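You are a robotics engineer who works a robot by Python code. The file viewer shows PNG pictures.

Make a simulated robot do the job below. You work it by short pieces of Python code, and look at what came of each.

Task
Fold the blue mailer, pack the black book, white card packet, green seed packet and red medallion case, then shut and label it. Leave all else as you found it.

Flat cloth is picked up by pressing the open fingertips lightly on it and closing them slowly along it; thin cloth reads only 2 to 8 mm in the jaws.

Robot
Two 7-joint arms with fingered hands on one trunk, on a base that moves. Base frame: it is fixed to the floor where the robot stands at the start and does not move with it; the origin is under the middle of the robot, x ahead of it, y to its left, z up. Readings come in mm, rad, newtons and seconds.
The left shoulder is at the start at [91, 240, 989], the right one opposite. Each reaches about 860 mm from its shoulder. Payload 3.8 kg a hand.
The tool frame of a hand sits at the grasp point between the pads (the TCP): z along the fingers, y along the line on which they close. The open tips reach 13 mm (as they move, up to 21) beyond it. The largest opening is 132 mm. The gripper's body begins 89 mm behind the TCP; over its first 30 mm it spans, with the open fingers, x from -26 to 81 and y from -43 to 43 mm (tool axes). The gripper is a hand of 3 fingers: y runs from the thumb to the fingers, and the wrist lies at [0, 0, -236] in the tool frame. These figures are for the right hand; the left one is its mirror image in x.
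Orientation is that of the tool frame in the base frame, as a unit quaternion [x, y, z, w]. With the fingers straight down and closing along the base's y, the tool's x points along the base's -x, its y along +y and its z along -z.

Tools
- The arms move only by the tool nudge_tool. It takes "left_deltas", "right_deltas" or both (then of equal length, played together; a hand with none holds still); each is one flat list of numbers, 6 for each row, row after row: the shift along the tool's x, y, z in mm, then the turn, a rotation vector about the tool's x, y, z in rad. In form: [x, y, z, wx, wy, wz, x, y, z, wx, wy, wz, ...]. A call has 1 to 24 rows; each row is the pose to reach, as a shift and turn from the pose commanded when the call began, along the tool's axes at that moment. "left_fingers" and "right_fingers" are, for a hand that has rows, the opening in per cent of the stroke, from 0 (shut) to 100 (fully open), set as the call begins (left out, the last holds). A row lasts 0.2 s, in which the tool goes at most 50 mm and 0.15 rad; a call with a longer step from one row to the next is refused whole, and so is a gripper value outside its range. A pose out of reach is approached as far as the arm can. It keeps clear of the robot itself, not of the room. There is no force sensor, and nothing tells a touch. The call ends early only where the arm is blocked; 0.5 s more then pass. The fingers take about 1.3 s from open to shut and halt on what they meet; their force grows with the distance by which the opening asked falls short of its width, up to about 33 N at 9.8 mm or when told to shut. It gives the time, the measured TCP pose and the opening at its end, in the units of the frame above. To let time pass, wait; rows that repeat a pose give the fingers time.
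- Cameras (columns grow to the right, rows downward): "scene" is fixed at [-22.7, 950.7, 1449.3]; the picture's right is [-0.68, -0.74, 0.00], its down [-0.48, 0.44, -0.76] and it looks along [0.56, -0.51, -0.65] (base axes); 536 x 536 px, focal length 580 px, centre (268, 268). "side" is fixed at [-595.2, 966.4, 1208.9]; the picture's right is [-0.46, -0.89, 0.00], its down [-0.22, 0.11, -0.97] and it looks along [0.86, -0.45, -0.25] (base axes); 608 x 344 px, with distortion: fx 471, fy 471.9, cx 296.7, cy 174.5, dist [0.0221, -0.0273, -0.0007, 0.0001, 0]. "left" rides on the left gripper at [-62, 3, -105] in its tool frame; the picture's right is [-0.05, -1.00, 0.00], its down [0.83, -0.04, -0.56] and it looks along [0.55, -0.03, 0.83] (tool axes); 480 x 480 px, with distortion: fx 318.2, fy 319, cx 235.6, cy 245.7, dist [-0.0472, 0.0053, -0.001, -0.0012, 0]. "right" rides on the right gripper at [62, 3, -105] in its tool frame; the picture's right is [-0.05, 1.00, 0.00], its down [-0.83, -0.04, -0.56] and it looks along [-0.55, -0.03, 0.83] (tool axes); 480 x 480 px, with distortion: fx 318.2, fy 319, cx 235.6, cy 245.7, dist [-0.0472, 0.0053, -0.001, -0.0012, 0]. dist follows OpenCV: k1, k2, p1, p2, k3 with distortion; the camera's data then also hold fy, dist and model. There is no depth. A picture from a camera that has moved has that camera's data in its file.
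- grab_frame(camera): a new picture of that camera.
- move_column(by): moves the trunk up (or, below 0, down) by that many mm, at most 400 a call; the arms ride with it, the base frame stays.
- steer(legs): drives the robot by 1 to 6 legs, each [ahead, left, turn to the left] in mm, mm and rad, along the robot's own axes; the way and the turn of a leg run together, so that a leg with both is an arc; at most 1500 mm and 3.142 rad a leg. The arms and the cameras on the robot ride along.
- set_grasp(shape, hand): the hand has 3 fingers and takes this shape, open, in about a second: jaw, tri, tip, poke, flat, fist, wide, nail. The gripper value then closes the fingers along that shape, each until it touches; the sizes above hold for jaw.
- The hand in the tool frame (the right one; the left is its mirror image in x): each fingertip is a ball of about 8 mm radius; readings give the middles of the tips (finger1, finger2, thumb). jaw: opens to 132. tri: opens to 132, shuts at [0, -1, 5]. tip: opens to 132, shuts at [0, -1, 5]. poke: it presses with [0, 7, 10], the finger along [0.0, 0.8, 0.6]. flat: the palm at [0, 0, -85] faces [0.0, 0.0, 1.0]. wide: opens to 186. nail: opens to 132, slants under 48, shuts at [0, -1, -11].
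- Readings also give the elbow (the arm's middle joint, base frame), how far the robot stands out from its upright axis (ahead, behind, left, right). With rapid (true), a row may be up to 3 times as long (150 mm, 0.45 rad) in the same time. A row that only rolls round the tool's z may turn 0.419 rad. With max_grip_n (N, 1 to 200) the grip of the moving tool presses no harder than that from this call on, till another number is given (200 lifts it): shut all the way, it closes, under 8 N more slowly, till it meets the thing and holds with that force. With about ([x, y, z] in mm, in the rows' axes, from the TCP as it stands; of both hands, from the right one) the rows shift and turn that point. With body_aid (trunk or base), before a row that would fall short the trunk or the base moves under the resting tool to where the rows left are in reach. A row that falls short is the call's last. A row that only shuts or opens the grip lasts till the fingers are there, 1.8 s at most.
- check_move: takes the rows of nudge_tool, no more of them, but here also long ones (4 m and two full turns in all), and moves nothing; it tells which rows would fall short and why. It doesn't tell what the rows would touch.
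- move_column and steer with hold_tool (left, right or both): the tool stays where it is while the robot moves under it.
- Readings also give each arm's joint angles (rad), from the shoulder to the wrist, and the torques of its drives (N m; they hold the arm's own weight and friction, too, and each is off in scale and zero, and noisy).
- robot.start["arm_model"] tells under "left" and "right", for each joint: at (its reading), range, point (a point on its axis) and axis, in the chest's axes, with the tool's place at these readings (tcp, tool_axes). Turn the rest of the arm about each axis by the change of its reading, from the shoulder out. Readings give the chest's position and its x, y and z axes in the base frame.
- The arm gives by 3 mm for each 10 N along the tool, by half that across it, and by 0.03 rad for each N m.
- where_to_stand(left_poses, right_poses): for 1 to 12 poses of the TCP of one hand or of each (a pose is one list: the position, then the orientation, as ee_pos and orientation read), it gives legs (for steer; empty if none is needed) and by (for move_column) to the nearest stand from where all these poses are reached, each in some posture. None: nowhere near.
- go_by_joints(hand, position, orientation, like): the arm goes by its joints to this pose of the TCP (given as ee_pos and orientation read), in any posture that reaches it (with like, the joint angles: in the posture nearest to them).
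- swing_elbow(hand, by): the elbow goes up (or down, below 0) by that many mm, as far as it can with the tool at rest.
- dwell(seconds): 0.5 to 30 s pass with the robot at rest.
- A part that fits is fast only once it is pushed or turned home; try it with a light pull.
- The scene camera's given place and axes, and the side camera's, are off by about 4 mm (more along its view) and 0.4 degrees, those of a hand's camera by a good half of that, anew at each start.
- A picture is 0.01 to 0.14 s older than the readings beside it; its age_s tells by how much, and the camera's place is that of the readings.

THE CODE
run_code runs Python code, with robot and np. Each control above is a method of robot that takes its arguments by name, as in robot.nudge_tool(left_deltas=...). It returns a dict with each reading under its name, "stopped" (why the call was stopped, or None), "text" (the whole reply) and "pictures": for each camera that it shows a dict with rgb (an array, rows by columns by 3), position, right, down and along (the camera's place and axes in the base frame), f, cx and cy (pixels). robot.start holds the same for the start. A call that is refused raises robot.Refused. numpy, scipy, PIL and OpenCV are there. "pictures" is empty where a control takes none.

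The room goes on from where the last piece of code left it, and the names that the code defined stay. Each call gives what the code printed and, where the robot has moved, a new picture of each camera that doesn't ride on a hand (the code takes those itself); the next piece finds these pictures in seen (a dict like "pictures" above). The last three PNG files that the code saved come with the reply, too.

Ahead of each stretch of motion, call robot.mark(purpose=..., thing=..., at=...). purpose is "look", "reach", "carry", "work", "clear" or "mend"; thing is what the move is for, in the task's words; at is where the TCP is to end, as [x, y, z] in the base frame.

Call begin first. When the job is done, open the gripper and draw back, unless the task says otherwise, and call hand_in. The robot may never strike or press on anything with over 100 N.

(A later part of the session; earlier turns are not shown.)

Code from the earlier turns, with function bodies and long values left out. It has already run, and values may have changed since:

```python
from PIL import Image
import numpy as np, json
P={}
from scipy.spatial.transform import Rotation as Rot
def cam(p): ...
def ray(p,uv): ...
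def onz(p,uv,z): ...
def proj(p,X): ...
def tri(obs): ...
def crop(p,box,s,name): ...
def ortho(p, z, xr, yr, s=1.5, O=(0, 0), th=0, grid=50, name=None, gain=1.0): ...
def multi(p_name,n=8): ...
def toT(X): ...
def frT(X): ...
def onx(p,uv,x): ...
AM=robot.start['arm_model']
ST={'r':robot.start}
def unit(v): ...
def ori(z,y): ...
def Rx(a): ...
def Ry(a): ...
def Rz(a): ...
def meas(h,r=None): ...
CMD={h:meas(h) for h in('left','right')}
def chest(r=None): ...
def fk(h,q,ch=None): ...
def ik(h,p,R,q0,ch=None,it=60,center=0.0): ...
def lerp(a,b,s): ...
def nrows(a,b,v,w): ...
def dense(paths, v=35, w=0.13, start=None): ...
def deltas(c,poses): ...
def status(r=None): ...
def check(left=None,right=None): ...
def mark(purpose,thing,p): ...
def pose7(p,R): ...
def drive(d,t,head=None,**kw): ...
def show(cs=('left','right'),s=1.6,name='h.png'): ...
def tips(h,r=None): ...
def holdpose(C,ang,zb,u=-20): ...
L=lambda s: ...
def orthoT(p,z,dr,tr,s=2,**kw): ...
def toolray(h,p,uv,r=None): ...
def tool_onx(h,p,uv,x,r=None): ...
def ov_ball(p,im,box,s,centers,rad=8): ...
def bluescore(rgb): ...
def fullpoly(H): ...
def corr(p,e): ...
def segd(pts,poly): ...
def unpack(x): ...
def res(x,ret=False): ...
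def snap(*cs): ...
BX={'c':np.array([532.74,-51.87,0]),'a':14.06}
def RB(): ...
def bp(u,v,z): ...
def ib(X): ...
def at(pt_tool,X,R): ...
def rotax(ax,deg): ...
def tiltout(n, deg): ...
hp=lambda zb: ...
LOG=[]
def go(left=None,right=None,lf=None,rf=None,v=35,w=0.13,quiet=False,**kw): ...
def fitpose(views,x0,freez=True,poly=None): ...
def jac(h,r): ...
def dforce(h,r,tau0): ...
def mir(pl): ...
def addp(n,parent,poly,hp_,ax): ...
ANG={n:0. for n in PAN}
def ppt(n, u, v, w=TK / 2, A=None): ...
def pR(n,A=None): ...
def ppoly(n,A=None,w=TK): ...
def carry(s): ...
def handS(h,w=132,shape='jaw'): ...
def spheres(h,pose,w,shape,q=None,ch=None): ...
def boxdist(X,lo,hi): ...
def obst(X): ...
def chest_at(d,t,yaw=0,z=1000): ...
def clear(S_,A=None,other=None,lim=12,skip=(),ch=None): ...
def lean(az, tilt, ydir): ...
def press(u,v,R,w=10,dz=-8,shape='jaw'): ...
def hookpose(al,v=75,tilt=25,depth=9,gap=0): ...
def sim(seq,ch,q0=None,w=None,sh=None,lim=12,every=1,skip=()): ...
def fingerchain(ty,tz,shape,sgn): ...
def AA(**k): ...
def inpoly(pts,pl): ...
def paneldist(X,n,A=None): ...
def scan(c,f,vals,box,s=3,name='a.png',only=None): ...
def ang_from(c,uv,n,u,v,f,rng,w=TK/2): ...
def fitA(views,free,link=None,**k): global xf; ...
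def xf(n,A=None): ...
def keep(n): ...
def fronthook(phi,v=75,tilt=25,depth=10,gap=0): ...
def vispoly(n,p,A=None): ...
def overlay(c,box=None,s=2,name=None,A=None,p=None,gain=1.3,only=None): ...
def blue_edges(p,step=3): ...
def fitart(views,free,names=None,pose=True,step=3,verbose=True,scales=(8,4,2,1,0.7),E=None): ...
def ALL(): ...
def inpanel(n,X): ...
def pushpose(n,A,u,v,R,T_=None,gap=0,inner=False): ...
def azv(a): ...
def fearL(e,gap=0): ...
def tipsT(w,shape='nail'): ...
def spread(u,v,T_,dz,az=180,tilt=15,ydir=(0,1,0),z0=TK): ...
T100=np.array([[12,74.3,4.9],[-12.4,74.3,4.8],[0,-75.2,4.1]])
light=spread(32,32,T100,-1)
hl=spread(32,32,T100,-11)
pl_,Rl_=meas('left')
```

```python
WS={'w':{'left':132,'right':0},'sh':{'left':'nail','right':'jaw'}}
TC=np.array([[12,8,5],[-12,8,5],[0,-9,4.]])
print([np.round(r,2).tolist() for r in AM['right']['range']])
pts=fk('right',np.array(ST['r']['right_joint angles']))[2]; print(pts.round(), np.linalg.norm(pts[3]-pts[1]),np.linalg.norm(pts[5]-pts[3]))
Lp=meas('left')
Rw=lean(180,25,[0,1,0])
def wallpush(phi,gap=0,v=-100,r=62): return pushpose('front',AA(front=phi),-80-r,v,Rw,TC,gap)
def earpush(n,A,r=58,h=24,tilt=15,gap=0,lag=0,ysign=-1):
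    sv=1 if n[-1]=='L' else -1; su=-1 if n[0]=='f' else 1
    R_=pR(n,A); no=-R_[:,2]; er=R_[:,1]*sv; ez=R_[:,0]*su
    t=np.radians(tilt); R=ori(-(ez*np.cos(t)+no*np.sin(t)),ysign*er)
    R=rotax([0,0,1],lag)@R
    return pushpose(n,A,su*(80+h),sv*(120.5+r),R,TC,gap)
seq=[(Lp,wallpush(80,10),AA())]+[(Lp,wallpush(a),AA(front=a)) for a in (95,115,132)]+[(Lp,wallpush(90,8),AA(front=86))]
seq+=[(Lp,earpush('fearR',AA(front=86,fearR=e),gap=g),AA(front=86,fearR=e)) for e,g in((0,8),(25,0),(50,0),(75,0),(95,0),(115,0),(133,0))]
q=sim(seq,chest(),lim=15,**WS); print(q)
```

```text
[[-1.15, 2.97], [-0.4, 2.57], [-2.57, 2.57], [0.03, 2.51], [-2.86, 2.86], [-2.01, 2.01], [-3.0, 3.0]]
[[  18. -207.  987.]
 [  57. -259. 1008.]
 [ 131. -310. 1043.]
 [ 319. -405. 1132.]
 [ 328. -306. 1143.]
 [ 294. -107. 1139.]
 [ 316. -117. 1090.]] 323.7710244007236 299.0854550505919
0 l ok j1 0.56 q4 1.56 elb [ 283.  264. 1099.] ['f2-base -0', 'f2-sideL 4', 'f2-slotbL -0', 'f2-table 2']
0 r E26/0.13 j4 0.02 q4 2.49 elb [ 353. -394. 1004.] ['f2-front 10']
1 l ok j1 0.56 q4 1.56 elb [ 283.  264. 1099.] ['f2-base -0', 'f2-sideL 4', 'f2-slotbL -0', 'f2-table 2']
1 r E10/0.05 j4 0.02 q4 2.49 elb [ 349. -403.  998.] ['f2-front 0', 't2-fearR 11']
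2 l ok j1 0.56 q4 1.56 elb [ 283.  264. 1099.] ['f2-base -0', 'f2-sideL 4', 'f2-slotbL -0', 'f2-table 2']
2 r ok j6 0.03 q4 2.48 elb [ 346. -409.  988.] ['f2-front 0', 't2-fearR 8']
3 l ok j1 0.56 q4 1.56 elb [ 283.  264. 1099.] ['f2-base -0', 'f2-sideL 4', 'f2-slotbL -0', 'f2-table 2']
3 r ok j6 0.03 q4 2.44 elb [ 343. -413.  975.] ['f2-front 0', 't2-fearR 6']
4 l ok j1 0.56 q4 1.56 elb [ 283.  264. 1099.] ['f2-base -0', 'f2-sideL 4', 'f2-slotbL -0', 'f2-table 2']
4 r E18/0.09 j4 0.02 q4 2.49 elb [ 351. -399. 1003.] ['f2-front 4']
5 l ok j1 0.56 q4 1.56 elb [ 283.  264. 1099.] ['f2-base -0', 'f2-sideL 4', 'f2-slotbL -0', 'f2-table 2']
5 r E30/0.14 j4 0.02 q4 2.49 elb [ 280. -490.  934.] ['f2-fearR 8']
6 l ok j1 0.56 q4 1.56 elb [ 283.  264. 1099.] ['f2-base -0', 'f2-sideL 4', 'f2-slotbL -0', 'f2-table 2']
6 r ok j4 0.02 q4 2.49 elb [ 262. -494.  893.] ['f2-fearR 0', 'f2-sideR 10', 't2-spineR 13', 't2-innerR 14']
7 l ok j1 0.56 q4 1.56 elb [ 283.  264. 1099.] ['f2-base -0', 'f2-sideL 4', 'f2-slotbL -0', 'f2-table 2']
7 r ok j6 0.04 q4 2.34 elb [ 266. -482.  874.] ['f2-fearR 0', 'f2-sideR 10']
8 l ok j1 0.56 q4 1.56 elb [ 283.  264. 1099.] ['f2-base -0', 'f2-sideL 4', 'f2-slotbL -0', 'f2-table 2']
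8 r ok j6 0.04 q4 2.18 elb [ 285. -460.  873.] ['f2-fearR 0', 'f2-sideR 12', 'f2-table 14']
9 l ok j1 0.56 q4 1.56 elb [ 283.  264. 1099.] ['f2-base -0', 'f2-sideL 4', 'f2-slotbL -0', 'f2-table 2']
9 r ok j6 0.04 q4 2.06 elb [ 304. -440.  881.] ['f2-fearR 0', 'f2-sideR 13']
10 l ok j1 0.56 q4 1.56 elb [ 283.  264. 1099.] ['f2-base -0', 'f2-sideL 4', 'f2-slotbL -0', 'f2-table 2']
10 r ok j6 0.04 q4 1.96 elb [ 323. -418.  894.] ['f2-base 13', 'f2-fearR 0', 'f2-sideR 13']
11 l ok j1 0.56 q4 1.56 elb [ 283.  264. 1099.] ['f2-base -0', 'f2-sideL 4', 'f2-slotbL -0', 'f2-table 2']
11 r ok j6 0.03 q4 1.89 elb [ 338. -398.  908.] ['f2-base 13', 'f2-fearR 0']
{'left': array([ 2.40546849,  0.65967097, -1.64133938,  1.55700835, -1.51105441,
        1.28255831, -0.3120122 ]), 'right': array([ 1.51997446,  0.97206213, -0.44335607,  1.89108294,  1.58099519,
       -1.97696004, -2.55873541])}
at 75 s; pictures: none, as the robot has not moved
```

```python
import time
def margin(h,q):
    lo,hi=np.array(AM[h]['range']).T; m=np.minimum(q-lo,hi-q); return m.min(),int(m.argmin())+1
def tryik(h,ps,q0=None,ch=None,center=0.15):
    q0=np.array(ST['r'][h+'_joint angles']) if q0 is None else q0
    q,e,er=ik(h,ps[0],ps[1],q0,ch,it=30,center=center); return q,e+er*200
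def shifted(dd,dt=0,dyaw=0,dz=0):
    cp,cR=chest(); x,y,hd=ST['r']['robot x, y, heading']; b=toT([x,y,0]); return Rz(dyaw)@(cp-b)+b+[dd,dt,dz],Rz(dyaw)@cR
t0=time.time()
for dd in (0,-40):
  ch=shifted(dd)
  for az,tilt in ((180,10),(180,0),(225,15),(250,20),(270,15),(270,25),(290,20)):
    for v in(-100,-60):
        R=lean(az,tilt,[0,1,0]); o=[]
        for phi,g in((80,14),(132,0)):
            ps=pushpose('front',AA(front=phi),-142,v,R,TC,g); q,e=tryik('right',ps,ch=ch); o.append('E%.0f m%.2f j%d elb%s'%(e,*margin('right',q),fk('right',q,ch)[2][3].round()))
        print(dd,az,tilt,v,o)
print(time.time()-t0)
```

```text
0 180 10 -100 ['E0 m0.06 j4 elb[ 315. -431. 1102.]', 'E0 m0.26 j4 elb[ 314. -434. 1099.]']
0 180 10 -60 ['E0 m0.13 j4 elb[ 335. -387. 1113.]', 'E0 m0.33 j4 elb[ 335. -394. 1104.]']
0 180 0 -100 ['E0 m0.19 j4 elb[ 313. -434. 1101.]', 'E0 m0.41 j4 elb[ 318. -428. 1098.]']
0 180 0 -60 ['E0 m0.26 j4 elb[ 335. -394. 1105.]', 'E0 m0.48 j4 elb[ 338. -392. 1101.]']
0 225 15 -100 ['E13 m0.02 j4 elb[ 305. -469. 1023.]', 'E0 m0.20 j4 elb[ 293. -475. 1064.]']
0 225 15 -60 ['E0 m0.04 j4 elb[ 327. -431. 1059.]', 'E0 m0.25 j4 elb[ 321. -438. 1069.]']
0 250 20 -100 ['E2 m0.02 j4 elb[ 280. -498.  993.]', 'E0 m0.23 j4 elb[ 272. -499. 1047.]']
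0 250 20 -60 ['E0 m0.04 j4 elb[ 312. -461. 1009.]', 'E0 m0.26 j4 elb[ 305. -466. 1043.]']
0 270 15 -100 ['E0 m0.11 j4 elb[ 282. -491. 1040.]', 'E0 m0.34 j4 elb[ 289. -481. 1054.]']
0 270 15 -60 ['E0 m0.15 j4 elb[ 314. -454. 1047.]', 'E0 m0.38 j4 elb[ 317. -448. 1052.]']
0 270 25 -100 ['E0 m0.09 j4 elb[ 250. -522. 1010.]', 'E0 m0.31 j4 elb[ 261. -510. 1041.]']
0 270 25 -60 ['E0 m0.11 j4 elb[ 291. -486. 1001.]', 'E0 m0.33 j4 elb[ 294. -481. 1029.]']
0 290 20 -100 ['E0 m0.19 j4 elb[ 273. -500. 1039.]', 'E0 m0.43 j4 elb[ 288. -485. 1042.]']
0 290 20 -60 ['E0 m0.22 j4 elb[ 306. -466. 1035.]', 'E0 m0.46 j4 elb[ 315. -454. 1037.]']
-40 180 10 -100 ['E0 m0.18 j4 elb[ 273. -434. 1103.]', 'E0 m0.40 j4 elb[ 279. -428. 1095.]']
-40 180 10 -60 ['E0 m0.25 j4 elb[ 294. -393. 1109.]', 'E0 m0.46 j4 elb[ 298. -391. 1099.]']
-40 180 0 -100 ['E0 m0.32 j4 elb[ 275. -432. 1101.]', 'E0 m0.47 j6 elb[ 285. -419. 1097.]']
-40 180 0 -60 ['E0 m0.38 j4 elb[ 295. -394. 1104.]', 'E0 m0.48 j6 elb[ 302. -384. 1099.]']
-40 225 15 -100 ['E0 m0.11 j4 elb[ 253. -476. 1060.]', 'E0 m0.34 j4 elb[ 259. -467. 1064.]']
-40 225 15 -60 ['E0 m0.16 j4 elb[ 280. -437. 1071.]', 'E0 m0.38 j4 elb[ 284. -433. 1066.]']
-40 250 20 -100 ['E0 m0.14 j4 elb[ 230. -503. 1039.]', 'E0 m0.37 j4 elb[ 243. -489. 1048.]']
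-40 250 20 -60 ['E0 m0.17 j4 elb[ 264. -467. 1040.]', 'E0 m0.40 j4 elb[ 271. -458. 1043.]']
-40 270 15 -100 ['E0 m0.24 j4 elb[ 244. -486. 1055.]', 'E0 m0.49 j4 elb[ 260. -470. 1053.]']
-40 270 15 -60 ['E0 m0.28 j4 elb[ 274. -452. 1054.]', 'E0 m0.53 j4 elb[ 284. -439. 1051.]']
-40 270 25 -100 ['E0 m0.22 j4 elb[ 213. -516. 1040.]', 'E0 m0.46 j4 elb[ 237. -497. 1035.]']
-40 270 25 -60 ['E0 m0.24 j4 elb[ 250. -485. 1027.]', 'E0 m0.48 j4 elb[ 265. -469. 1026.]']
-40 290 20 -100 ['E0 m0.33 j4 elb[ 241. -492. 1045.]', 'E0 m0.58 j6 elb[ 262. -471. 1041.]']
-40 290 20 -60 ['E0 m0.36 j4 elb[ 271. -460. 1039.]', 'E0 m0.58 j6 elb[ 284. -442. 1037.]']
1.294105052947998
at 75 s; pictures: none, as the robot has not moved
```

```python
def jawtips(w): return np.array([[12,w/2+8,4.8],[-12,w/2+8,4.8],[0,-w/2-9,4.]])
def lidA(th,r,rest0=21.5,**k):
    e=th-max(rest0,0.86*th-27.5); return AA(back=th,lid=max(e,0)*(r-76)/r*1.07,**k)
def lidfork(A,r,gam,beta,w=40,vt=-108,gap=0,roll=0):
    R_=pR('lid',A); er,ev,nin=R_[:,0],R_[:,1],R_[:,2]; g,b=np.radians([gam,beta])
    wd=np.cos(b)*(-ev*np.cos(g)+er*np.sin(g))+np.sin(b)*nin; R=ori(-wd,-nin); R=rotax(wd,roll)@R
    return pushpose('lid',A,80+r,vt,R,jawtips(w)[:2],gap)
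def pin2(a,b,dz,tilt,side=1,T_=T100):
    # thumb at a, fingers at b (box u,v); wrist leans to the left (side=1) of the thumb->finger line
    a=np.array(a,float);b=np.array(b,float); az=np.degrees(np.arctan2(*(b-a)[::-1])); m=(a+b)/2
    return spread(m[0],m[1],T_,dz,az+90*side,tilt,[*(b-a),0])
Lside=pin2((-30,150),(60,270),0,28)
print(ib(T100@Lside[1].T+Lside[0]).round())
W2={'w':{'left':132,'right':40},'sh':{'left':'nail','right':'jaw'}}
tab=[(21.5,150,-18,8,-190,8),(21.5,150,-18,8,-110,8),(35,145,-14,4,-108,0),(50,138,-5,2,-108,0),(70,128,8,0,-108,0),(90,122,20,0,-108,0),(112,120,22,0,-108,0),(133,120,22,-4,-108,0)]
seq=[]
for th,r,g,b,vt,gap in tab:
    A=lidA(th,r,front=86); seq.append((Lside,lidfork(A,r,g,b,40,vt,gap),A))
q0={'left':np.array(ST['r']['left_joint angles']),'right':tryik('right',seq[0][1])[0]}
q=sim(seq,chest(),q0=q0,lim=15,**W2); print(q0,q)
```

```text
[[ 56. 273.  10.]
 [ 73. 260.  22.]
 [-26. 147.  10.]]
0 l ok j4 0.55 q4 1.97 elb [ 168.  450. 1087.] ['t2-sideL -1', 'f2-innerL -0', 't2-table 2']
0 r ok j5 0.78 q4 1.14 elb [ 268. -430.  811.] ['f2-flapR 11', 'fore-table -8', 'wrist-cab -43']
1 l ok j4 0.55 q4 1.97 elb [ 168.  450. 1087.] ['t2-sideL -1', 'f2-innerL -0', 't2-table 2']
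1 r ok j5 0.84 q4 1.26 elb [ 275. -406.  799.] ['f2-lid 8', 'f2-flapR 9', 'fore-table -18']
2 l ok j4 0.55 q4 1.97 elb [ 168.  450. 1087.] ['t2-sideL -1', 'f2-innerL -0', 't2-table 2']
2 r ok j5 0.79 q4 1.30 elb [ 271. -394.  785.] ['f2-lid 0', 'f2-flapR 1', 'fore-table -19']
3 l ok j4 0.55 q4 1.97 elb [ 168.  450. 1087.] ['t2-sideL -1', 'f2-innerL -0', 't2-table 2']
3 r ok j6 0.66 q4 1.33 elb [ 275. -399.  794.] ['f2-lid 0', 'f2-flapR 1', 'fore-table -9']
4 l ok j4 0.55 q4 1.97 elb [ 168.  450. 1087.] ['t2-sideL -1', 'f2-innerL -0', 't2-table 2']
4 r ok j6 0.59 q4 1.50 elb [ 269. -430.  811.] ['f2-lid 1', 'f2-flapR 1']
5 l ok j4 0.55 q4 1.97 elb [ 168.  450. 1087.] ['t2-sideL -1', 'f2-innerL -0', 't2-table 2']
5 r ok j4 0.68 q4 1.84 elb [ 248. -468.  826.] ['f2-lid 1', 'f2-flapR 2']
6 l ok j4 0.55 q4 1.97 elb [ 168.  450. 1087.] ['cam-flapL 12', 't2-sideL -1', 'f2-innerL -0', 't2-table 2']
6 r ok j4 0.38 q4 2.14 elb [ 188. -480.  784.] ['f2-lid 0', 'palm-flapR 2']
7 l ok j4 0.55 q4 1.97 elb [ 168.  450. 1087.] ['t0-flapL 3', 't2-sideL -1', 'f2-innerL -0', 't2-table 2']
7 r ok j4 0.32 q4 2.19 elb [ 134. -469.  744.] ['f2-lid 1', 'palm-fearR 13', 'f2-flapR 1', 't0-sideR 9', 't0-table 14']
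{'left': array([ 2.407,  0.658, -1.642,  1.562, -1.515,  1.283, -0.304]), 'right': array([ 1.08545269,  0.85556853,  0.17042821,  1.1408872 ,  2.08502578,
       -1.20862571,  1.50768244])} {'left': array([ 2.26963314,  1.33768089, -1.66808093,  1.96522519, -1.56293033,
        0.88836762, -1.24995805]), 'right': array([ 0.58247287,  0.75357822,  0.36641287,  2.19114602,  1.67278766,
       -1.13675591, -0.12311105])}
at 75 s; pictures: none, as the robot has not moved
```

```python
def wdir(az,el): a,e=np.radians([az,el]); return RB()@np.array([np.cos(e)*np.cos(a),np.cos(e)*np.sin(a),np.sin(e)])
def lidthumb(A,r,az,el,w=40,vt=-108,gap=0,lag=0):
    wd=wdir(az,el); nin=rotax(RB()@[0,1,0],lag)@pR('lid',A)[:,2]; R=ori(-wd,nin)
    return pushpose('lid',A,80+r,vt,R,jawtips(w)[2:],gap)
Lside=pin2((-35,160),(68,270),0,28)
print(ib(T100@Lside[1].T+Lside[0]).round())
tabB=[(21.5,160,245,58,-198,-30,0),(21.5,160,248,55,-195,12,0),(21.5,158,252,48,-160,14,0),(35,150,258,44,-140,7,0),(52,140,265,42,-118,0,0),(70,130,270,42,-108,0,0),(90,122,272,44,-106,0,0),(112,120,272,44,-106,0,10),(133,120,272,44,-106,0,25)]
seq=[]
for th,r,az,el,vt,gap,lag in tabB:
    A=lidA(th,r,front=86); seq.append((Lside,lidthumb(A,r,az,el,40,vt,gap,lag),A))
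Rv=lean(180,3,[0,1,0])
def wallpush(phi,gap=0,v=-92,r=62): return pushpose('front',AA(front=phi),-80-r,v,Rv,TC,gap)
pre=[(Lp,CMD['right'],AA()),(Lp,wallpush(80,15),AA()),(Lp,wallpush(132),AA(front=132)),(Lp,wallpush(92,3,r=72),AA(front=88))]
q=sim(pre,chest(),lim=15,**WS)
q=sim(seq,chest(),q0=q,lim=25,**W2); print(q)
for s in seq: print(ib(s[1][0]).round(), (s[1][0]-236*s[1][1][:,2]).round())
# how did the real arm place its elbow so far?
def swivel(h,r):
    q=np.array(r[h+'_joint angles']); pts=fk(h,q,chest(r))[2]; S,E,W=pts[1],pts[3],pts[5]; n=unit(W-S); e=(E-S)-n*((E-S)@n); up=unit(np.array([0,0,1.])-n*n[2]); return np.degrees(np.arcsin(unit(e)@up)),W
for r,c in LOG[::2]:
    print(r['clock'],[(round(swivel(h,r)[0]),swivel(h,r)[1].round().tolist(),np.round(r[h+'_joint angles'],1).tolist()) for h in('right',)])
```

```text
[[ 64. 273.  10.]
 [ 79. 258.  22.]
 [-31. 157.  10.]]
0 l ok j1 0.56 q4 1.56 elb [ 283.  264. 1099.] ['f2-base -0', 'f2-sideL 4', 'f2-slotbL -0', 'f2-table 2']
0 r ok j6 0.21 q4 2.29 elb [ 319. -405. 1131.] []
1 l ok j1 0.56 q4 1.56 elb [ 283.  264. 1099.] ['f2-base -0', 'f2-sideL 4', 'f2-slotbL -0', 'f2-table 2']
1 r ok j4 0.16 q4 2.35 elb [ 331. -423. 1066.] ['f2-front 11']
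2 l ok j1 0.56 q4 1.56 elb [ 283.  264. 1099.] ['f2-base -0', 'f2-sideL 4', 'f2-slotbL -0', 'f2-table 2']
2 r ok j6 0.34 q4 2.13 elb [ 333. -423. 1059.] ['f2-front 0', 't2-fearR 13']
3 l ok j1 0.56 q4 1.56 elb [ 283.  264. 1099.] ['f2-base -0', 'f2-sideL 4', 'f2-slotbL -0', 'f2-table 2']
3 r ok j4 0.26 q4 2.26 elb [ 328. -424. 1074.] ['f2-front -2', 't2-fearR 12']
0 l ok j4 0.59 q4 1.92 elb [ 165.  454. 1083.] ['t0-fearL 19', 't2-sideL -1', 'f2-innerL -0', 't2-table 2']
0 r ok j6 0.60 q4 1.17 elb [ 332. -433. 1008.] ['t2-flapR 17']
1 l ok j4 0.59 q4 1.92 elb [ 165.  454. 1083.] ['t0-fearL 19', 't2-sideL -1', 'f2-innerL -0', 't2-table 2']
1 r ok j6 0.66 q4 1.07 elb [ 337. -425.  986.] ['f2-lid 25', 'f2-flapR -0']
2 l ok j4 0.59 q4 1.92 elb [ 165.  454. 1083.] ['t0-fearL 19', 't2-sideL -1', 'f2-innerL -0', 't2-table 2']
2 r ok j6 0.72 q4 1.08 elb [ 339. -420.  969.] ['f2-lid 3', 't1-flapR -1']
3 l ok j4 0.59 q4 1.92 elb [ 165.  454. 1083.] ['t0-fearL 19', 't2-sideL -1', 'f2-innerL -0', 't2-table 2']
3 r ok j6 0.67 q4 1.23 elb [ 328. -439.  971.] ['f2-lid 19', 't1-flapR -7']
4 l ok j4 0.59 q4 1.92 elb [ 165.  454. 1083.] ['t0-fearL 19', 't2-sideL -1', 'f2-innerL -0', 't2-table 2']
4 r ok j6 0.62 q4 1.41 elb [ 316. -456.  968.] ['t2-lid 1', 't0-flapR -10']
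5 l ok j4 0.59 q4 1.92 elb [ 165.  454. 1083.] ['t0-fearL 19', 't2-sideL -1', 'f2-innerL -0', 't2-table 2']
5 r ok j6 0.58 q4 1.54 elb [ 305. -469.  960.] ['t2-lid -0', 'palm-flapR -14']
6 l ok j4 0.59 q4 1.92 elb [ 165.  454. 1083.] ['t0-fearL 19', 'cam-flapL 25', 't2-sideL -1', 'f2-innerL -0', 't2-table 2']
6 r ok j6 0.56 q4 1.71 elb [ 289. -485.  951.] ['t2-lid -1', 'palm-flapR -15']
7 l ok j4 0.59 q4 1.92 elb [ 165.  454. 1083.] ['t0-fearL 19', 'cam-flapL 15', 't2-sideL -1', 'f2-innerL -0', 't2-table 2']
7 r ok j7 0.47 q4 1.90 elb [ 263. -506.  933.] ['t2-lid -1', 'f0-flapR -7']
8 l ok j4 0.59 q4 1.92 elb [ 165.  454. 1083.] ['t0-fearL 19', 't0-flapL 12', 't2-sideL -1', 'f2-innerL -0', 't2-table 2']
8 r ok j7 0.41 q4 2.05 elb [ 238. -520.  911.] ['f2-front 11', 't2-lid -1', 'f1-fearR 8', 'f0-flapR -10']
{'left': array([ 2.2465039 ,  1.35137675, -1.65056741,  1.92301843, -1.46786892,
        0.87826178, -1.457004  ]), 'right': array([ 1.01127326,  1.30527613, -0.02061834,  2.04946337,  1.94296921,
       -1.36433475, -2.59381318])}
[ 210. -175.   94.] [ 596. -320. 1094.]
[ 226. -173.   56.] [ 613. -331. 1049.]
[ 225. -140.   57.] [ 615. -323. 1032.]
[ 186. -127.   96.] [ 589. -325. 1060.]
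[ 133. -114.  124.] [ 556. -320. 1082.]
[  90. -110.  130.] [ 528. -316. 1087.]
[  48. -114.  123.] [ 493. -313. 1087.]
[   5. -117.  107.] [ 449. -316. 1071.]
[ -31. -119.   80.] [ 413. -317. 1044.]
17.1 [(4, [417.0, -87.0, 1031.0], [2.1, 0.9, -1.3, 2.3, 1.2, -1.6, 0.1])]
20.3 [(4, [418.0, -89.0, 1030.0], [2.1, 0.9, -1.3, 2.3, 1.2, -1.6, 0.1])]
24.0 [(4, [416.0, -86.0, 1030.0], [2.1, 0.9, -1.3, 2.3, 1.2, -1.6, 0.1])]
27.5 [(8, [337.0, -49.0, 1030.0], [2.3, 0.6, -1.3, 2.4, 1.3, -1.7, 0.7])]
30.8 [(-1, [548.0, -156.0, 1084.0], [2.1, 1.1, -1.1, 2.0, 1.7, -1.4, -0.2])]
41.6 [(-4, [574.0, -172.0, 1044.0], [2.0, 1.1, -1.1, 1.3, 1.7, -1.4, -0.7])]
43.7 [(-4, [575.0, -172.0, 1044.0], [2.0, 1.1, -1.1, 1.3, 1.7, -1.4, -0.7])]
46.8 [(0, [444.0, -173.0, 1040.0], [1.9, 1.3, -1.1, 1.9, 1.7, -1.3, -0.3])]
51.0 [(0, [445.0, -171.0, 1042.0], [1.9, 1.3, -1.1, 1.9, 1.7, -1.3, -0.3])]
54.1 [(-1, [483.0, -168.0, 1044.0], [1.9, 1.2, -1.1, 1.8, 1.9, -1.4, -0.4])]
61.1 [(-1, [484.0, -169.0, 1042.0], [1.9, 1.3, -1.1, 1.8, 1.9, -1.4, -0.4])]
66.2 [(-2, [377.0, -211.0, 1137.0], [2.0, 1.5, -1.0, 2.1, 1.7, -1.3, -0.1])]
73.3 [(11, [296.0, -105.0, 1138.0], [2.4, 1.3, -1.3, 2.3, 1.7, -1.8, 2.1])]
at 75 s; pictures: none, as the robot has not moved
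```

```python
def swv(pts):
    S,E,W=pts[1],pts[3],pts[5]; n=unit(W-S); e=(E-S)-n*((E-S)@n); up=unit(np.array([0,0,1.])-n*n[2]); return np.arcsin(np.clip(unit(e)@up,-1,1))
SWT={'left':0.05,'right':0.03}
def ik(h,p,R,q0,ch=None,it=60,center=0.0):
    q=np.array(q0,float); lo,hi=np.array(AM[h]['range']).T; ch=ch or chest()
    for k in range(it):
        P_,R_,pts,ax=fk(h,q,ch); e=np.r_[(p-P_)/300,Rot.from_matrix(R@R_.T).as_rotvec()]
        J=np.r_[np.cross(ax,P_-pts).T/300,ax.T]
        s=(q-(lo+hi)/2)/((hi-lo)/2); w=1/(1+20*np.abs(s)**8)
        Ji=(w[:,None]*J.T)@np.linalg.inv(J@(w[:,None]*J.T)+1e-4*np.eye(6))
        nv=np.linalg.svd(J)[2][-1]; s0=swv(pts); ds=(swv(fk(h,q+nv*1e-3,ch)[2])-s0)/1e-3
        g=(np.sign(s)*np.maximum(np.abs(s)-0.88,0))@nv
        dn=np.clip(0.5*(SWT[h]-s0)*ds/(ds*ds+0.02)-2.0*g,-.15,.15)*(k<it-4)
        dq=Ji@e+nv*dn
        q=np.clip(q+dq*min(1,0.3/(np.abs(dq).max()+1e-9)),lo+.02,hi-.02)
        if np.linalg.norm(e)<2e-4 and abs(dn)<2e-3:break
    return q,np.linalg.norm(e[:3])*300,np.linalg.norm(e[3:])
print([ (round(swivel('left',r)[0])) for r,c in LOG])
W2={'w':{'left':132,'right':53},'sh':{'left':'nail','right':'jaw'}}
tabB=[(21.5,160,245,55,-200,-25,0),(21.5,160,248,52,-197,12,0),(21.5,158,250,44,-162,14,0),(35,150,255,38,-146,8,0),(52,140,260,33,-132,2,0),(70,130,265,32,-125,0,0),(90,122,270,32,-123,0,0),(112,120,272,33,-123,0,10),(133,120,274,34,-123,0,25)]
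seq=[]
for th,r,az,el,vt,gap,lag in tabB:
    A=lidA(th,r,front=86); seq.append((Lside,lidthumb(A,r,az,el,53,vt,gap,lag),A))
q=sim(pre,chest(),lim=15,**WS)
q=sim(seq,chest(),q0=q,lim=25,**W2); print(q)
for s in seq: print(ib(s[1][0]).round(), (s[1][0]-236*s[1][1][:,2]).round())
```

```text
[18, 19, 19, 19, 18, 18, 17, 16, 17, 27, 21, 24, 24, 25, 24, 23, 24, 23, 23, 7, 7, 16, 16, 21, 17, 22]
0 l ok j6 0.48 q4 1.56 elb [ 294.  275. 1036.] ['f2-base -0', 'f2-sideL 4', 'f2-slotbL -0', 'f2-table 2']
0 r ok j6 0.10 q4 2.28 elb [ 332. -402. 1104.] []
1 l ok j6 0.48 q4 1.56 elb [ 294.  275. 1035.] ['f2-base -0', 'f2-sideL 4', 'f2-slotbL -0', 'f2-table 2']
1 r ok j4 0.16 q4 2.35 elb [ 331. -423. 1066.] ['f2-front 11']
2 l ok j6 0.48 q4 1.56 elb [ 294.  275. 1035.] ['f2-base -0', 'f2-sideL 4', 'f2-slotbL -0', 'f2-table 2']
2 r ok j6 0.35 q4 2.13 elb [ 332. -423. 1061.] ['f2-front 0', 't2-fearR 13']
3 l ok j6 0.48 q4 1.56 elb [ 294.  275. 1035.] ['f2-base -0', 'f2-sideL 4', 'f2-slotbL -0', 'f2-table 2']
3 r ok j4 0.26 q4 2.26 elb [ 328. -424. 1074.] ['f2-front -2', 't2-fearR 12']
0 l ok j4 0.59 q4 1.92 elb [ 167.  464. 1025.] ['t0-fearL 19', 't2-sideL -1', 'f2-innerL -0', 't2-table 2']
0 r ok j5 0.81 q4 1.20 elb [ 320. -445. 1050.] ['t2-flapR 15']
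1 l ok j4 0.59 q4 1.92 elb [ 167.  464. 1025.] ['t0-fearL 19', 't2-sideL -1', 'f2-innerL -0', 't2-table 2']
1 r ok j5 0.75 q4 1.11 elb [ 328. -438. 1028.] ['f2-lid 22', 'f2-flapR 9']
2 l ok j4 0.59 q4 1.92 elb [ 167.  464. 1025.] ['t0-fearL 19', 't2-sideL -1', 'f2-innerL -0', 't2-table 2']
2 r ok j5 0.64 q4 1.15 elb [ 327. -441. 1017.] ['f2-lid 14', 't1-flapR -0', 'fore-cab 24']
3 l ok j4 0.59 q4 1.92 elb [ 167.  464. 1025.] ['t0-fearL 19', 't2-sideL -1', 'f2-innerL -0', 't2-table 2']
3 r ok j5 0.52 q4 1.33 elb [ 304. -469. 1028.] ['t1-flapR -5']
4 l ok j4 0.59 q4 1.92 elb [ 167.  464. 1025.] ['t0-fearL 19', 't2-sideL -1', 'f2-innerL -0', 't2-table 2']
4 r ok j5 0.40 q4 1.54 elb [ 274. -500. 1032.] ['t2-lid 13', 't0-flapR -5']
5 l ok j4 0.59 q4 1.92 elb [ 167.  464. 1025.] ['t0-fearL 19', 't2-sideL -1', 'f2-innerL -0', 't2-table 2']
5 r ok j5 0.35 q4 1.67 elb [ 253. -518. 1032.] ['t2-lid 6', 't2-flapR -0']
6 l ok j4 0.59 q4 1.92 elb [ 167.  464. 1025.] ['t0-fearL 19', 'cam-flapL 25', 't2-sideL -1', 'f2-innerL -0', 't2-table 2']
6 r ok j7 0.12 q4 1.76 elb [ 235. -532. 1019.] ['t2-lid 4', 't2-flapR -1']
7 l ok j4 0.59 q4 1.92 elb [ 167.  464. 1025.] ['t0-fearL 19', 'cam-flapL 15', 't2-sideL -1', 'f2-innerL -0', 't2-table 2']
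7 r ok j7 0.02 q4 1.90 elb [ 212. -548.  993.] ['t2-lid 4', 't2-flapR -1']
8 l ok j4 0.59 q4 1.92 elb [ 167.  464. 1025.] ['t0-fearL 19', 't0-flapL 12', 't2-sideL -1', 'f2-innerL -0', 't2-table 2']
8 r ok j7 0.02 q4 2.00 elb [ 195. -553.  940.] ['f2-front 15', 't2-lid 4', 'f1-fearR -3', 't2-flapR -1']
{'left': array([ 1.90402653,  1.32197946, -1.19609386,  1.91959314, -1.58541288,
        1.08735457, -1.44623356]), 'right': array([ 0.763406  ,  1.4623132 ,  0.0186265 ,  2.00494089,  2.23551848,
       -1.12831407, -2.98197   ])}
[ 211. -172.   93.] [ 592. -327. 1087.]
[ 225. -170.   61.] [ 609. -337. 1047.]
[ 225. -139.   62.] [ 605. -330. 1026.]
[ 184. -129.  100.] [ 574. -340. 1046.]
[ 129. -124.  125.] [ 533. -350. 1054.]
[  83. -125.  128.] [ 504. -355. 1053.]
[  42. -131.  119.] [ 480. -361. 1044.]
[  -1. -135.  102.] [ 444. -363. 1031.]
[ -36. -138.   74.] [ 416. -362. 1006.]
at 75 s; pictures: none, as the robot has not moved
```

```python
SWT['left']=0.33; SWT['right']=0.0
def lidfing(A,r,az,el,w=53,vt=-108,gap=0,lag=0):
    wd=wdir(az,el); nin=rotax(RB()@[0,1,0],lag)@pR('lid',A)[:,2]; R=ori(-wd,-nin)
    return pushpose('lid',A,80+r,vt,R,jawtips(w)[:2],gap)
Rv=lean(180,6,[1,0,0]); T10=jawtips(13)
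def wallpush(phi,gap=0,v=-90,r=64): return pushpose('front',AA(front=phi),-80-r,v,Rv,T10[:2],gap)
pre=[(Lp,CMD['right'],AA()),(Lp,wallpush(80,16),AA()),(Lp,wallpush(105),AA(front=105)),(Lp,wallpush(132),AA(front=132)),(Lp,wallpush(92,6,r=72),AA(front=88))]
q=sim(pre,chest(),lim=25,w={'left':132,'right':13},sh=WS['sh'])
tabB=[(21.5,160,245,55,-204,-25,0),(21.5,160,248,52,-201,12,0),(21.5,158,250,44,-162,14,0),(35,150,255,38,-146,8,0),(52,140,260,33,-132,2,0),(70,130,265,32,-125,0,0),(90,122,270,32,-123,0,0),(112,120,272,33,-123,0,10),(133,120,274,34,-123,0,25)]
seq=[]
for th,r,az,el,vt,gap,lag in tabB:
    A=lidA(th,r,front=86); seq.append((Lside,lidfing(A,r,az,el,53,vt,gap,lag),A))
for s in seq:
    q=sim([s],chest(),q0=q,lim=25,**W2); print('   ',q['right'].round(2),ib(s[1][0]).round(), (s[1][0]-236*s[1][1][:,2]).round(),ib(jawtips(53)@s[1][1].T+s[1][0]).round().tolist())
```

```text
0 l ok j1 0.59 q4 1.56 elb [ 285.  267. 1091.] ['f2-base -0', 'f2-sideL 4', 'f2-slotbL -0', 'f2-table 2', 'wrist-other 20']
0 r ok j6 0.08 q4 2.28 elb [ 334. -401. 1099.] ['cam-other 20']
1 l ok j1 0.59 q4 1.56 elb [ 285.  267. 1091.] ['f2-base -0', 'f2-sideL 4', 'f2-slotbL -0', 'f2-table 2']
1 r ok j4 0.11 q4 2.40 elb [ 333. -421. 1059.] ['f1-front 5', 'f1-fearR 7']
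2 l ok j1 0.59 q4 1.56 elb [ 285.  267. 1091.] ['f2-base -0', 'f2-sideL 4', 'f2-slotbL -0', 'f2-table 2']
2 r ok j4 0.25 q4 2.26 elb [ 331. -425. 1060.] ['f2-front -2', 'f2-fearR 1']
3 l ok j1 0.59 q4 1.56 elb [ 285.  267. 1091.] ['f2-base -0', 'f2-sideL 4', 'f2-slotbL -0', 'f2-table 2']
3 r ok j6 0.32 q4 2.18 elb [ 332. -425. 1053.] ['f2-front -0', 'f2-fearR 2']
4 l ok j1 0.59 q4 1.56 elb [ 285.  267. 1091.] ['f2-base -0', 'f2-sideL 4', 'f2-slotbL -0', 'f2-table 2']
4 r ok j4 0.20 q4 2.32 elb [ 330. -424. 1066.] ['f2-front -2', 'f2-fearR 1']
0 l ok j4 0.59 q4 1.92 elb [ 165.  450. 1093.] ['t0-fearL 19', 't2-sideL -1', 'f2-innerL -0', 't2-table 2']
0 r ok j6 0.82 q4 1.27 elb [ 312. -457. 1043.] ['f2-flapR 20']
    [ 1.97  1.38 -1.19  1.27  2.02 -1.19  1.82] [ 200. -179.   89.] [ 581. -333. 1082.] [[223.0, -204.0, 74.0], [201.0, -207.0, 66.0], [191.0, -147.0, 102.0]]
0 l ok j4 0.59 q4 1.92 elb [ 165.  450. 1093.] ['t0-fearL 19', 't2-sideL -1', 'f2-innerL -0', 't2-table 2']
0 r ok j5 0.79 q4 1.18 elb [ 319. -451. 1021.] ['t2-flapR 9', 'f2-table 23', 'fore-cab 21']
    [ 1.87  1.33 -1.15  1.18  2.07 -1.14  1.72] [ 214. -177.   56.] [ 598. -344. 1042.] [[237.0, -201.0, 40.0], [215.0, -204.0, 31.0], [204.0, -146.0, 71.0]]
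0 l ok j4 0.59 q4 1.92 elb [ 165.  450. 1093.] ['t0-fearL 19', 't2-sideL -1', 'f2-innerL -0', 't2-table 2']
0 r ok j5 0.69 q4 1.22 elb [ 320. -451. 1010.] ['t2-lid 14', 'f1-flapR -0', 'f2-table 20', 'fore-cab 21']
    [ 1.82  1.31 -1.12  1.22  2.17 -1.02  1.76] [ 214. -140.   58.] [ 594. -332. 1021.] [[236.0, -162.0, 37.0], [213.0, -163.0, 28.0], [205.0, -111.0, 77.0]]
0 l ok j4 0.59 q4 1.92 elb [ 165.  450. 1093.] ['t0-fearL 19', 't2-sideL -1', 'f2-innerL -0', 't2-table 2']
0 r ok j5 0.56 q4 1.37 elb [ 298. -478. 1018.] ['f1-flapR -5', 'fore-cab 20']
    [ 1.78  1.42 -1.07  1.37  2.31 -0.99  1.28] [ 176. -134.   93.] [ 566. -345. 1038.] [[209.0, -146.0, 81.0], [192.0, -154.0, 66.0], [153.0, -111.0, 107.0]]
0 l ok j4 0.59 q4 1.92 elb [ 165.  450. 1093.] ['t0-fearL 19', 't2-sideL -1', 'f2-innerL -0', 't2-table 2']
0 r ok j5 0.44 q4 1.55 elb [ 270. -505. 1021.] ['f2-lid 14', 'f0-flapR -3']
    [ 1.66  1.53 -0.95  1.55  2.42 -0.97  0.84] [ 126. -131.  116.] [ 529. -357. 1044.] [[163.0, -132.0, 115.0], [154.0, -143.0, 96.0], [93.0, -117.0, 121.0]]
0 l ok j4 0.59 q4 1.92 elb [ 165.  450. 1093.] ['t0-fearL 19', 't2-sideL -1', 'f2-innerL -0', 't2-table 2']
0 r ok j5 0.38 q4 1.66 elb [ 251. -521. 1019.] ['f2-lid 7', 'f2-flapR 0']
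    [ 1.53  1.59 -0.82  1.66  2.48 -0.99  0.54] [  83. -132.  118.] [ 504. -362. 1043.] [[119.0, -125.0, 126.0], [118.0, -138.0, 106.0], [48.0, -126.0, 116.0]]
0 l ok j4 0.59 q4 1.92 elb [ 165.  450. 1093.] ['t0-fearL 19', 'cam-flapL 25', 't2-sideL -1', 'f2-innerL -0', 't2-table 2']
0 r ok j5 0.35 q4 1.74 elb [ 235. -533. 1014.] ['f2-back 22', 'f2-lid 5', 'f2-bearR 22', 'f2-flapR 1']
    [ 1.36  1.62 -0.67  1.74  2.51 -1.03  0.24] [  46. -138.  110.] [ 483. -368. 1035.] [[76.0, -123.0, 124.0], [82.0, -135.0, 104.0], [11.0, -139.0, 100.0]]
0 l ok j4 0.59 q4 1.92 elb [ 165.  450. 1093.] ['t0-fearL 19', 'cam-flapL 15', 't2-sideL -1', 'f2-innerL -0', 't2-table 2']
0 r ok j5 0.38 q4 1.92 elb [ 210. -547. 1016.] ['f2-lid 4', 'f2-flapR 0']
    [ 1.12  1.68 -0.4   1.92  2.49 -1.    0.13] [  -5. -130.  112.] [ 440. -357. 1040.] [[21.0, -111.0, 130.0], [31.0, -123.0, 112.0], [-37.0, -136.0, 98.0]]
0 l ok j4 0.59 q4 1.92 elb [ 165.  450. 1093.] ['t0-fearL 19', 't0-flapL 12', 't2-sideL -1', 'f2-innerL -0', 't2-table 2']
0 r ok j5 0.43 q4 2.03 elb [ 190. -559. 1002.] ['t2-front 16', 'f2-lid 5', 't1-fearR -2', 'f2-flapR 0']
    [ 0.8   1.67 -0.13  2.03  2.44 -0.97  0.03] [ -41. -133.   84.] [ 410. -357. 1016.] [[-18.0, -112.0, 104.0], [-6.0, -123.0, 86.0], [-71.0, -142.0, 67.0]]
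at 75 s; pictures: none, as the robot has not moved
```

```python
keep('preA')
a0=wallpush(80,17); ps=[(a0[0]+[0,0,30],a0[1]),a0,wallpush(92,1),wallpush(105),wallpush(119),wallpush(132)]
mark('work','front wall of the blue mailer',ps[-1][0])
go(right=ps,v=[40,30,22,18,18,18],w=0.14)
snap(); ANG['front']=132; fitart(ALL(),['front'],pose=False)
overlay('scene',(300,130,536,360),4,'a.png'); overlay('side',(290,140,480,260),5,'b.png'); overlay('right',None,2,'c.png')
```

```text
left pos [480.7   8.3 816.3] err [ 0.3 -3.2 11. ] rot [-0.3 -0.4 -1. ] w 131.8 q [2.41, 0.66, -1.64, 1.56, -1.52, 1.29, -0.29] elbow [ 288.  261. 1097.]
right pos [ 382.  -133.1  859.2] err [-0.2 -2.7  0.8] rot [0.  0.1 0. ] w 12.4 q [2.22, 1.32, -1.3, 2.19, 1.77, -1.57, 1.56] elbow [ 323. -431. 1083.]
t 77.9 stopped None chest [-28. -38. 997.]
box [443.  -29.3] -0.9 {'front': 131.1} med 1.07
at 78 s; pictures: scene, side, a.png, b.png, c.png
```

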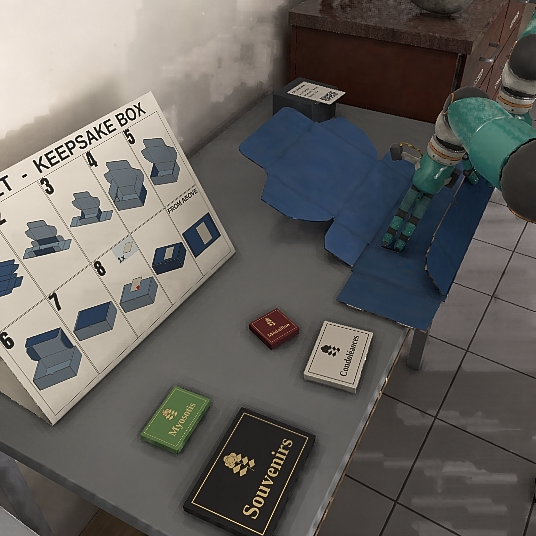

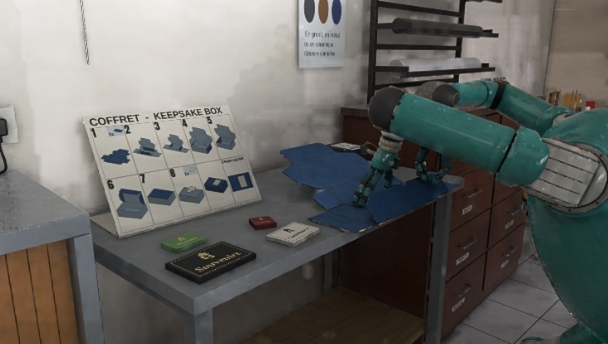

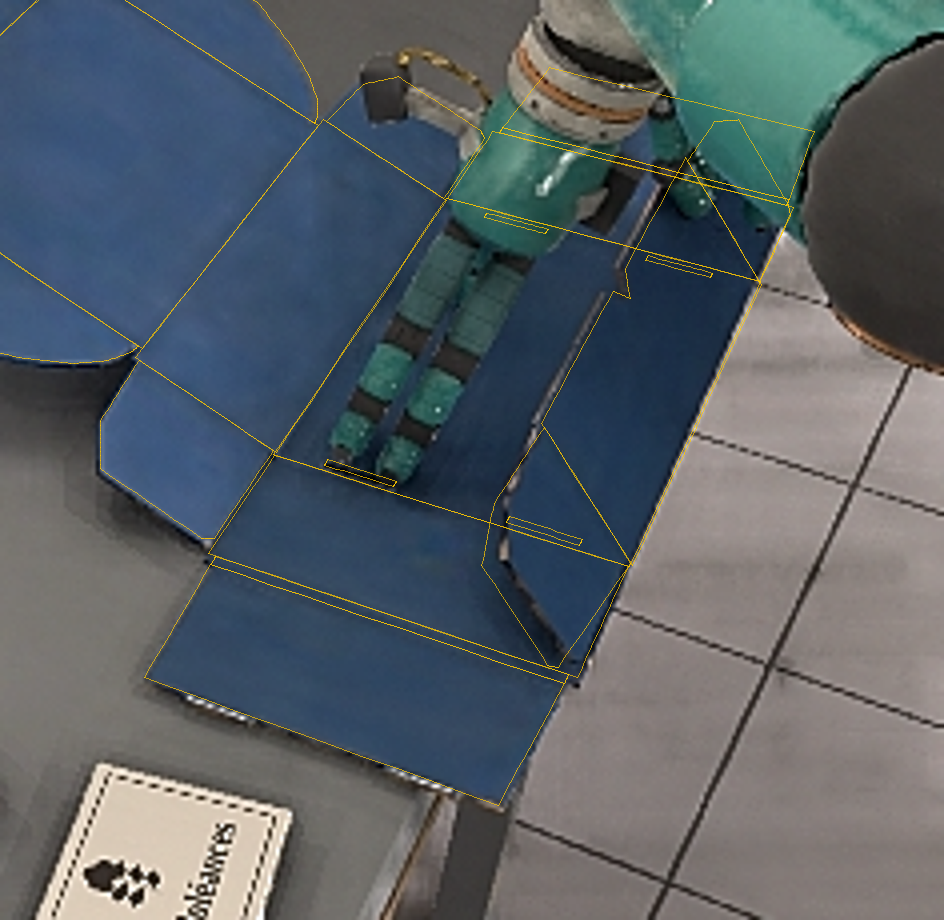

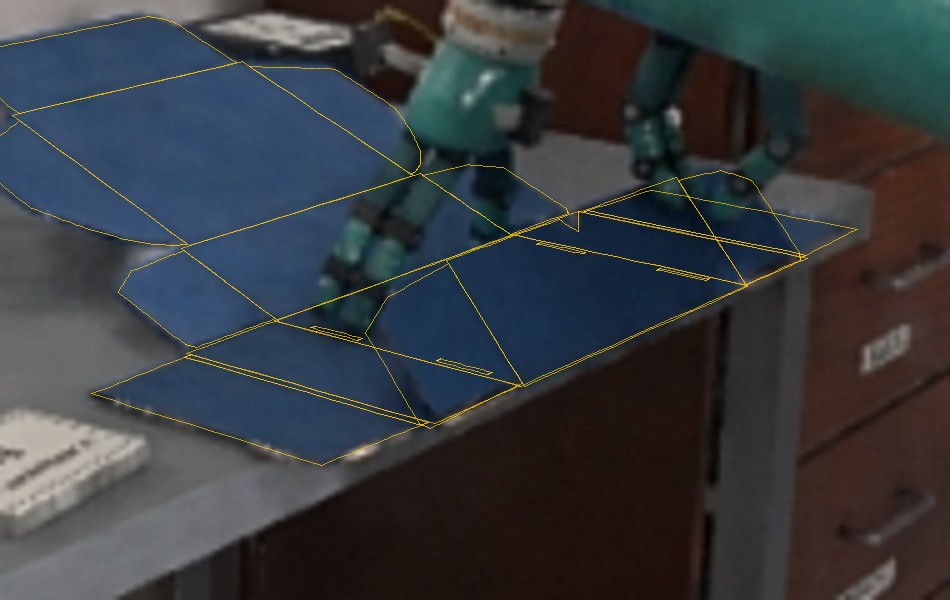

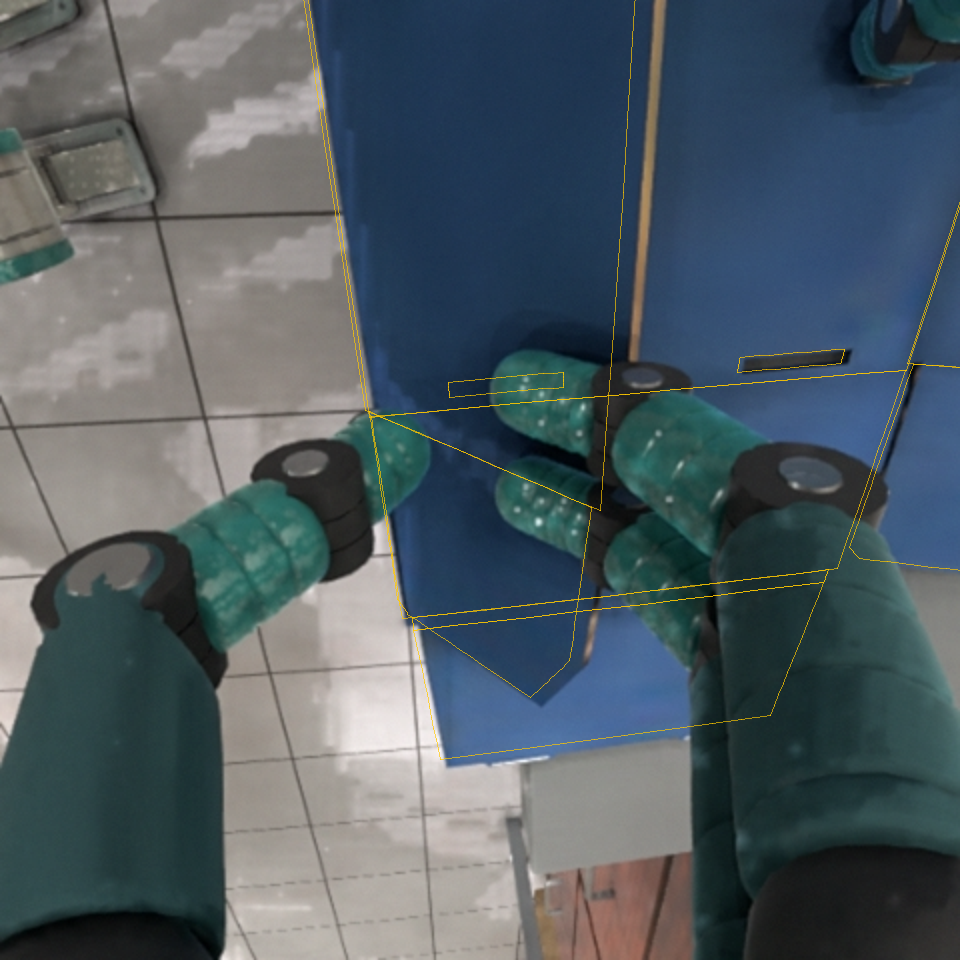

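```python
ANG['fearL']=2; fitart(ALL(),['front'])
tabB=[(21.5,160,240,58,-204,-28,0),(21.5,160,243,55,-201,12,0),(21.5,158,246,48,-162,15,0),(35,150,250,43,-146,9,0),(52,140,256,38,-133,3,0),(70,130,262,35,-126,0,0)]
PB=[lidfing(lidA(th,r,front=86),r,az,el,53,vt,gap,lag) for th,r,az,el,vt,gap,lag in tabB]
b1=wallpush(92,6,r=72); up=(b1[0]+[5,-8,45],b1[1])
mid=lerp(up,PB[0],0.45); mid=(mid[0]+[0,-25,12],mid[1])
path=[wallpush(115,r=66),b1,up,mid,PB[0]]
rows=dense({'right':path},40,0.14)['right']; Lp=meas('left')
q=sim([(Lp,r_,AA(front=86)) for r_ in rows[2::2]]+[(Lp,p_,lidA(t[0],t[1],front=86)) for p_,t in zip(PB,tabB)],chest(),lim=32,skip=('base','sideL','slotbL','table'),**W2)
```

```text
box [444.3 -29.6] -0.43 {'front': 130.7} med 0.73
0 l ok j1 0.59 q4 1.56 elb [ 285.  266. 1091.] ['f2-back 27', 'f2-bearL 29']
0 r ok j4 0.24 q4 2.28 elb [ 324. -428. 1079.] ['f2-front 17', 'f2-fearR 19']
1 l ok j1 0.59 q4 1.56 elb [ 285.  266. 1090.] ['f2-back 27', 'f2-bearL 29']
1 r ok j6 0.30 q4 2.17 elb [ 305. -450. 1090.] []
2 l ok j1 0.59 q4 1.56 elb [ 285.  266. 1090.] ['f2-back 27', 'f2-bearL 29']
2 r ok j6 0.41 q4 2.02 elb [ 286. -474. 1086.] []
3 l ok j1 0.59 q4 1.56 elb [ 285.  266. 1090.] ['f2-back 27', 'f2-bearL 29']
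3 r ok j6 0.50 q4 1.85 elb [ 277. -485. 1081.] []
4 l ok j1 0.59 q4 1.56 elb [ 285.  266. 1090.] ['f2-back 27', 'f2-bearL 29']
4 r ok j6 0.60 q4 1.67 elb [ 287. -479. 1070.] []
5 l ok j1 0.59 q4 1.56 elb [ 285.  266. 1090.] ['f2-back 27', 'f2-bearL 29']
5 r ok j6 0.70 q4 1.48 elb [ 300. -468. 1059.] []
6 l ok j1 0.59 q4 1.56 elb [ 285.  266. 1090.] ['f2-back 27', 'f2-bearL 29']
6 r ok j6 0.80 q4 1.28 elb [ 316. -451. 1048.] ['f2-flapR 21']
7 l ok j1 0.59 q4 1.56 elb [ 285.  266. 1090.] ['f2-back 27', 'f2-bearL 29']
7 r ok j6 0.80 q4 1.28 elb [ 316. -451. 1048.] ['f2-flapR 21']
8 l ok j1 0.59 q4 1.56 elb [ 285.  266. 1090.] ['f2-back 27', 'f2-bearL 29']
8 r ok j6 0.87 q4 1.21 elb [ 322. -446. 1024.] ['t2-lid 25', 't2-flapR 5', 'fore-cab 31']
9 l ok j1 0.59 q4 1.56 elb [ 285.  266. 1090.] ['f2-back 27', 'f2-bearL 29']
9 r ok j5 0.76 q4 1.09 elb [ 338. -422. 1020.] ['t2-lid 9', 'f1-flapR -2']
10 l ok j1 0.59 q4 1.56 elb [ 285.  266. 1090.] ['f2-back 27', 'f2-bearL 29']
10 r ok j5 0.71 q4 1.42 elb [ 301. -473. 1025.] ['t2-lid 23', 'f1-flapR -8']
11 l ok j1 0.59 q4 1.56 elb [ 285.  266. 1090.] ['f2-back 27', 'f2-bearL 28']
11 r ok j5 0.57 q4 1.58 elb [ 272. -502. 1029.] ['f2-lid 15', 'f0-flapR -7']
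12 l ok j1 0.59 q4 1.56 elb [ 285.  266. 1090.] ['f2-back 27', 'cam-lid 19', 'f2-bearL 28']
12 r ok j5 0.47 q4 1.69 elb [ 251. -520. 1025.] ['f2-lid 8', 'f2-bearR 31', 'f0-flapR -1']
at 78 s; pictures: none, as the robot has not moved
```

```python
mark('clear','front wall of the blue mailer',up[0])
go(right=[wallpush(115,r=66),b1,up],v=[22,22,35],w=0.14,quiet=True)
mark('reach','lid of the blue mailer',PB[0][0])
go(right=[mid,PB[0]],rf=40,v=42,w=0.14)
snap(); ANG['front']=86; ANG['fearL']=8; fitart(ALL(),['front','back','lid','tuck','fearL'])
overlay('scene',(220,70,536,360),3,'a.png'); overlay('side',(270,110,480,260),5,'b.png'); overlay('right',None,2,'c.png')
```

```text
left pos [481.5   9.1 815.3] err [ 1.  -2.4 10. ] rot [-0.2 -0.4 -0.7] w 132.1 q [2.39, 0.65, -1.62, 1.56, -1.53, 1.3, -0.29] elbow [ 287.  264. 1094.]
right pos [ 642.6 -210.4  890.1] err [-0.3 -1.7  0. ] rot [ 0.2  0.1 -0.1] w 52.7 q [2.04, 1.37, -1.28, 1.29, 1.98, -1.18, 1.87] elbow [ 317. -451. 1054.]
t 82.1 stopped None chest [-27. -37. 998.]
box [441.8 -25.5] -0.93 {'front': 93.8, 'back': 22.7, 'lid': -2.1, 'tuck': 2.5, 'fearL': 6.5} med 0.86
at 82 s; pictures: scene, side, a.png, b.png, c.png
```

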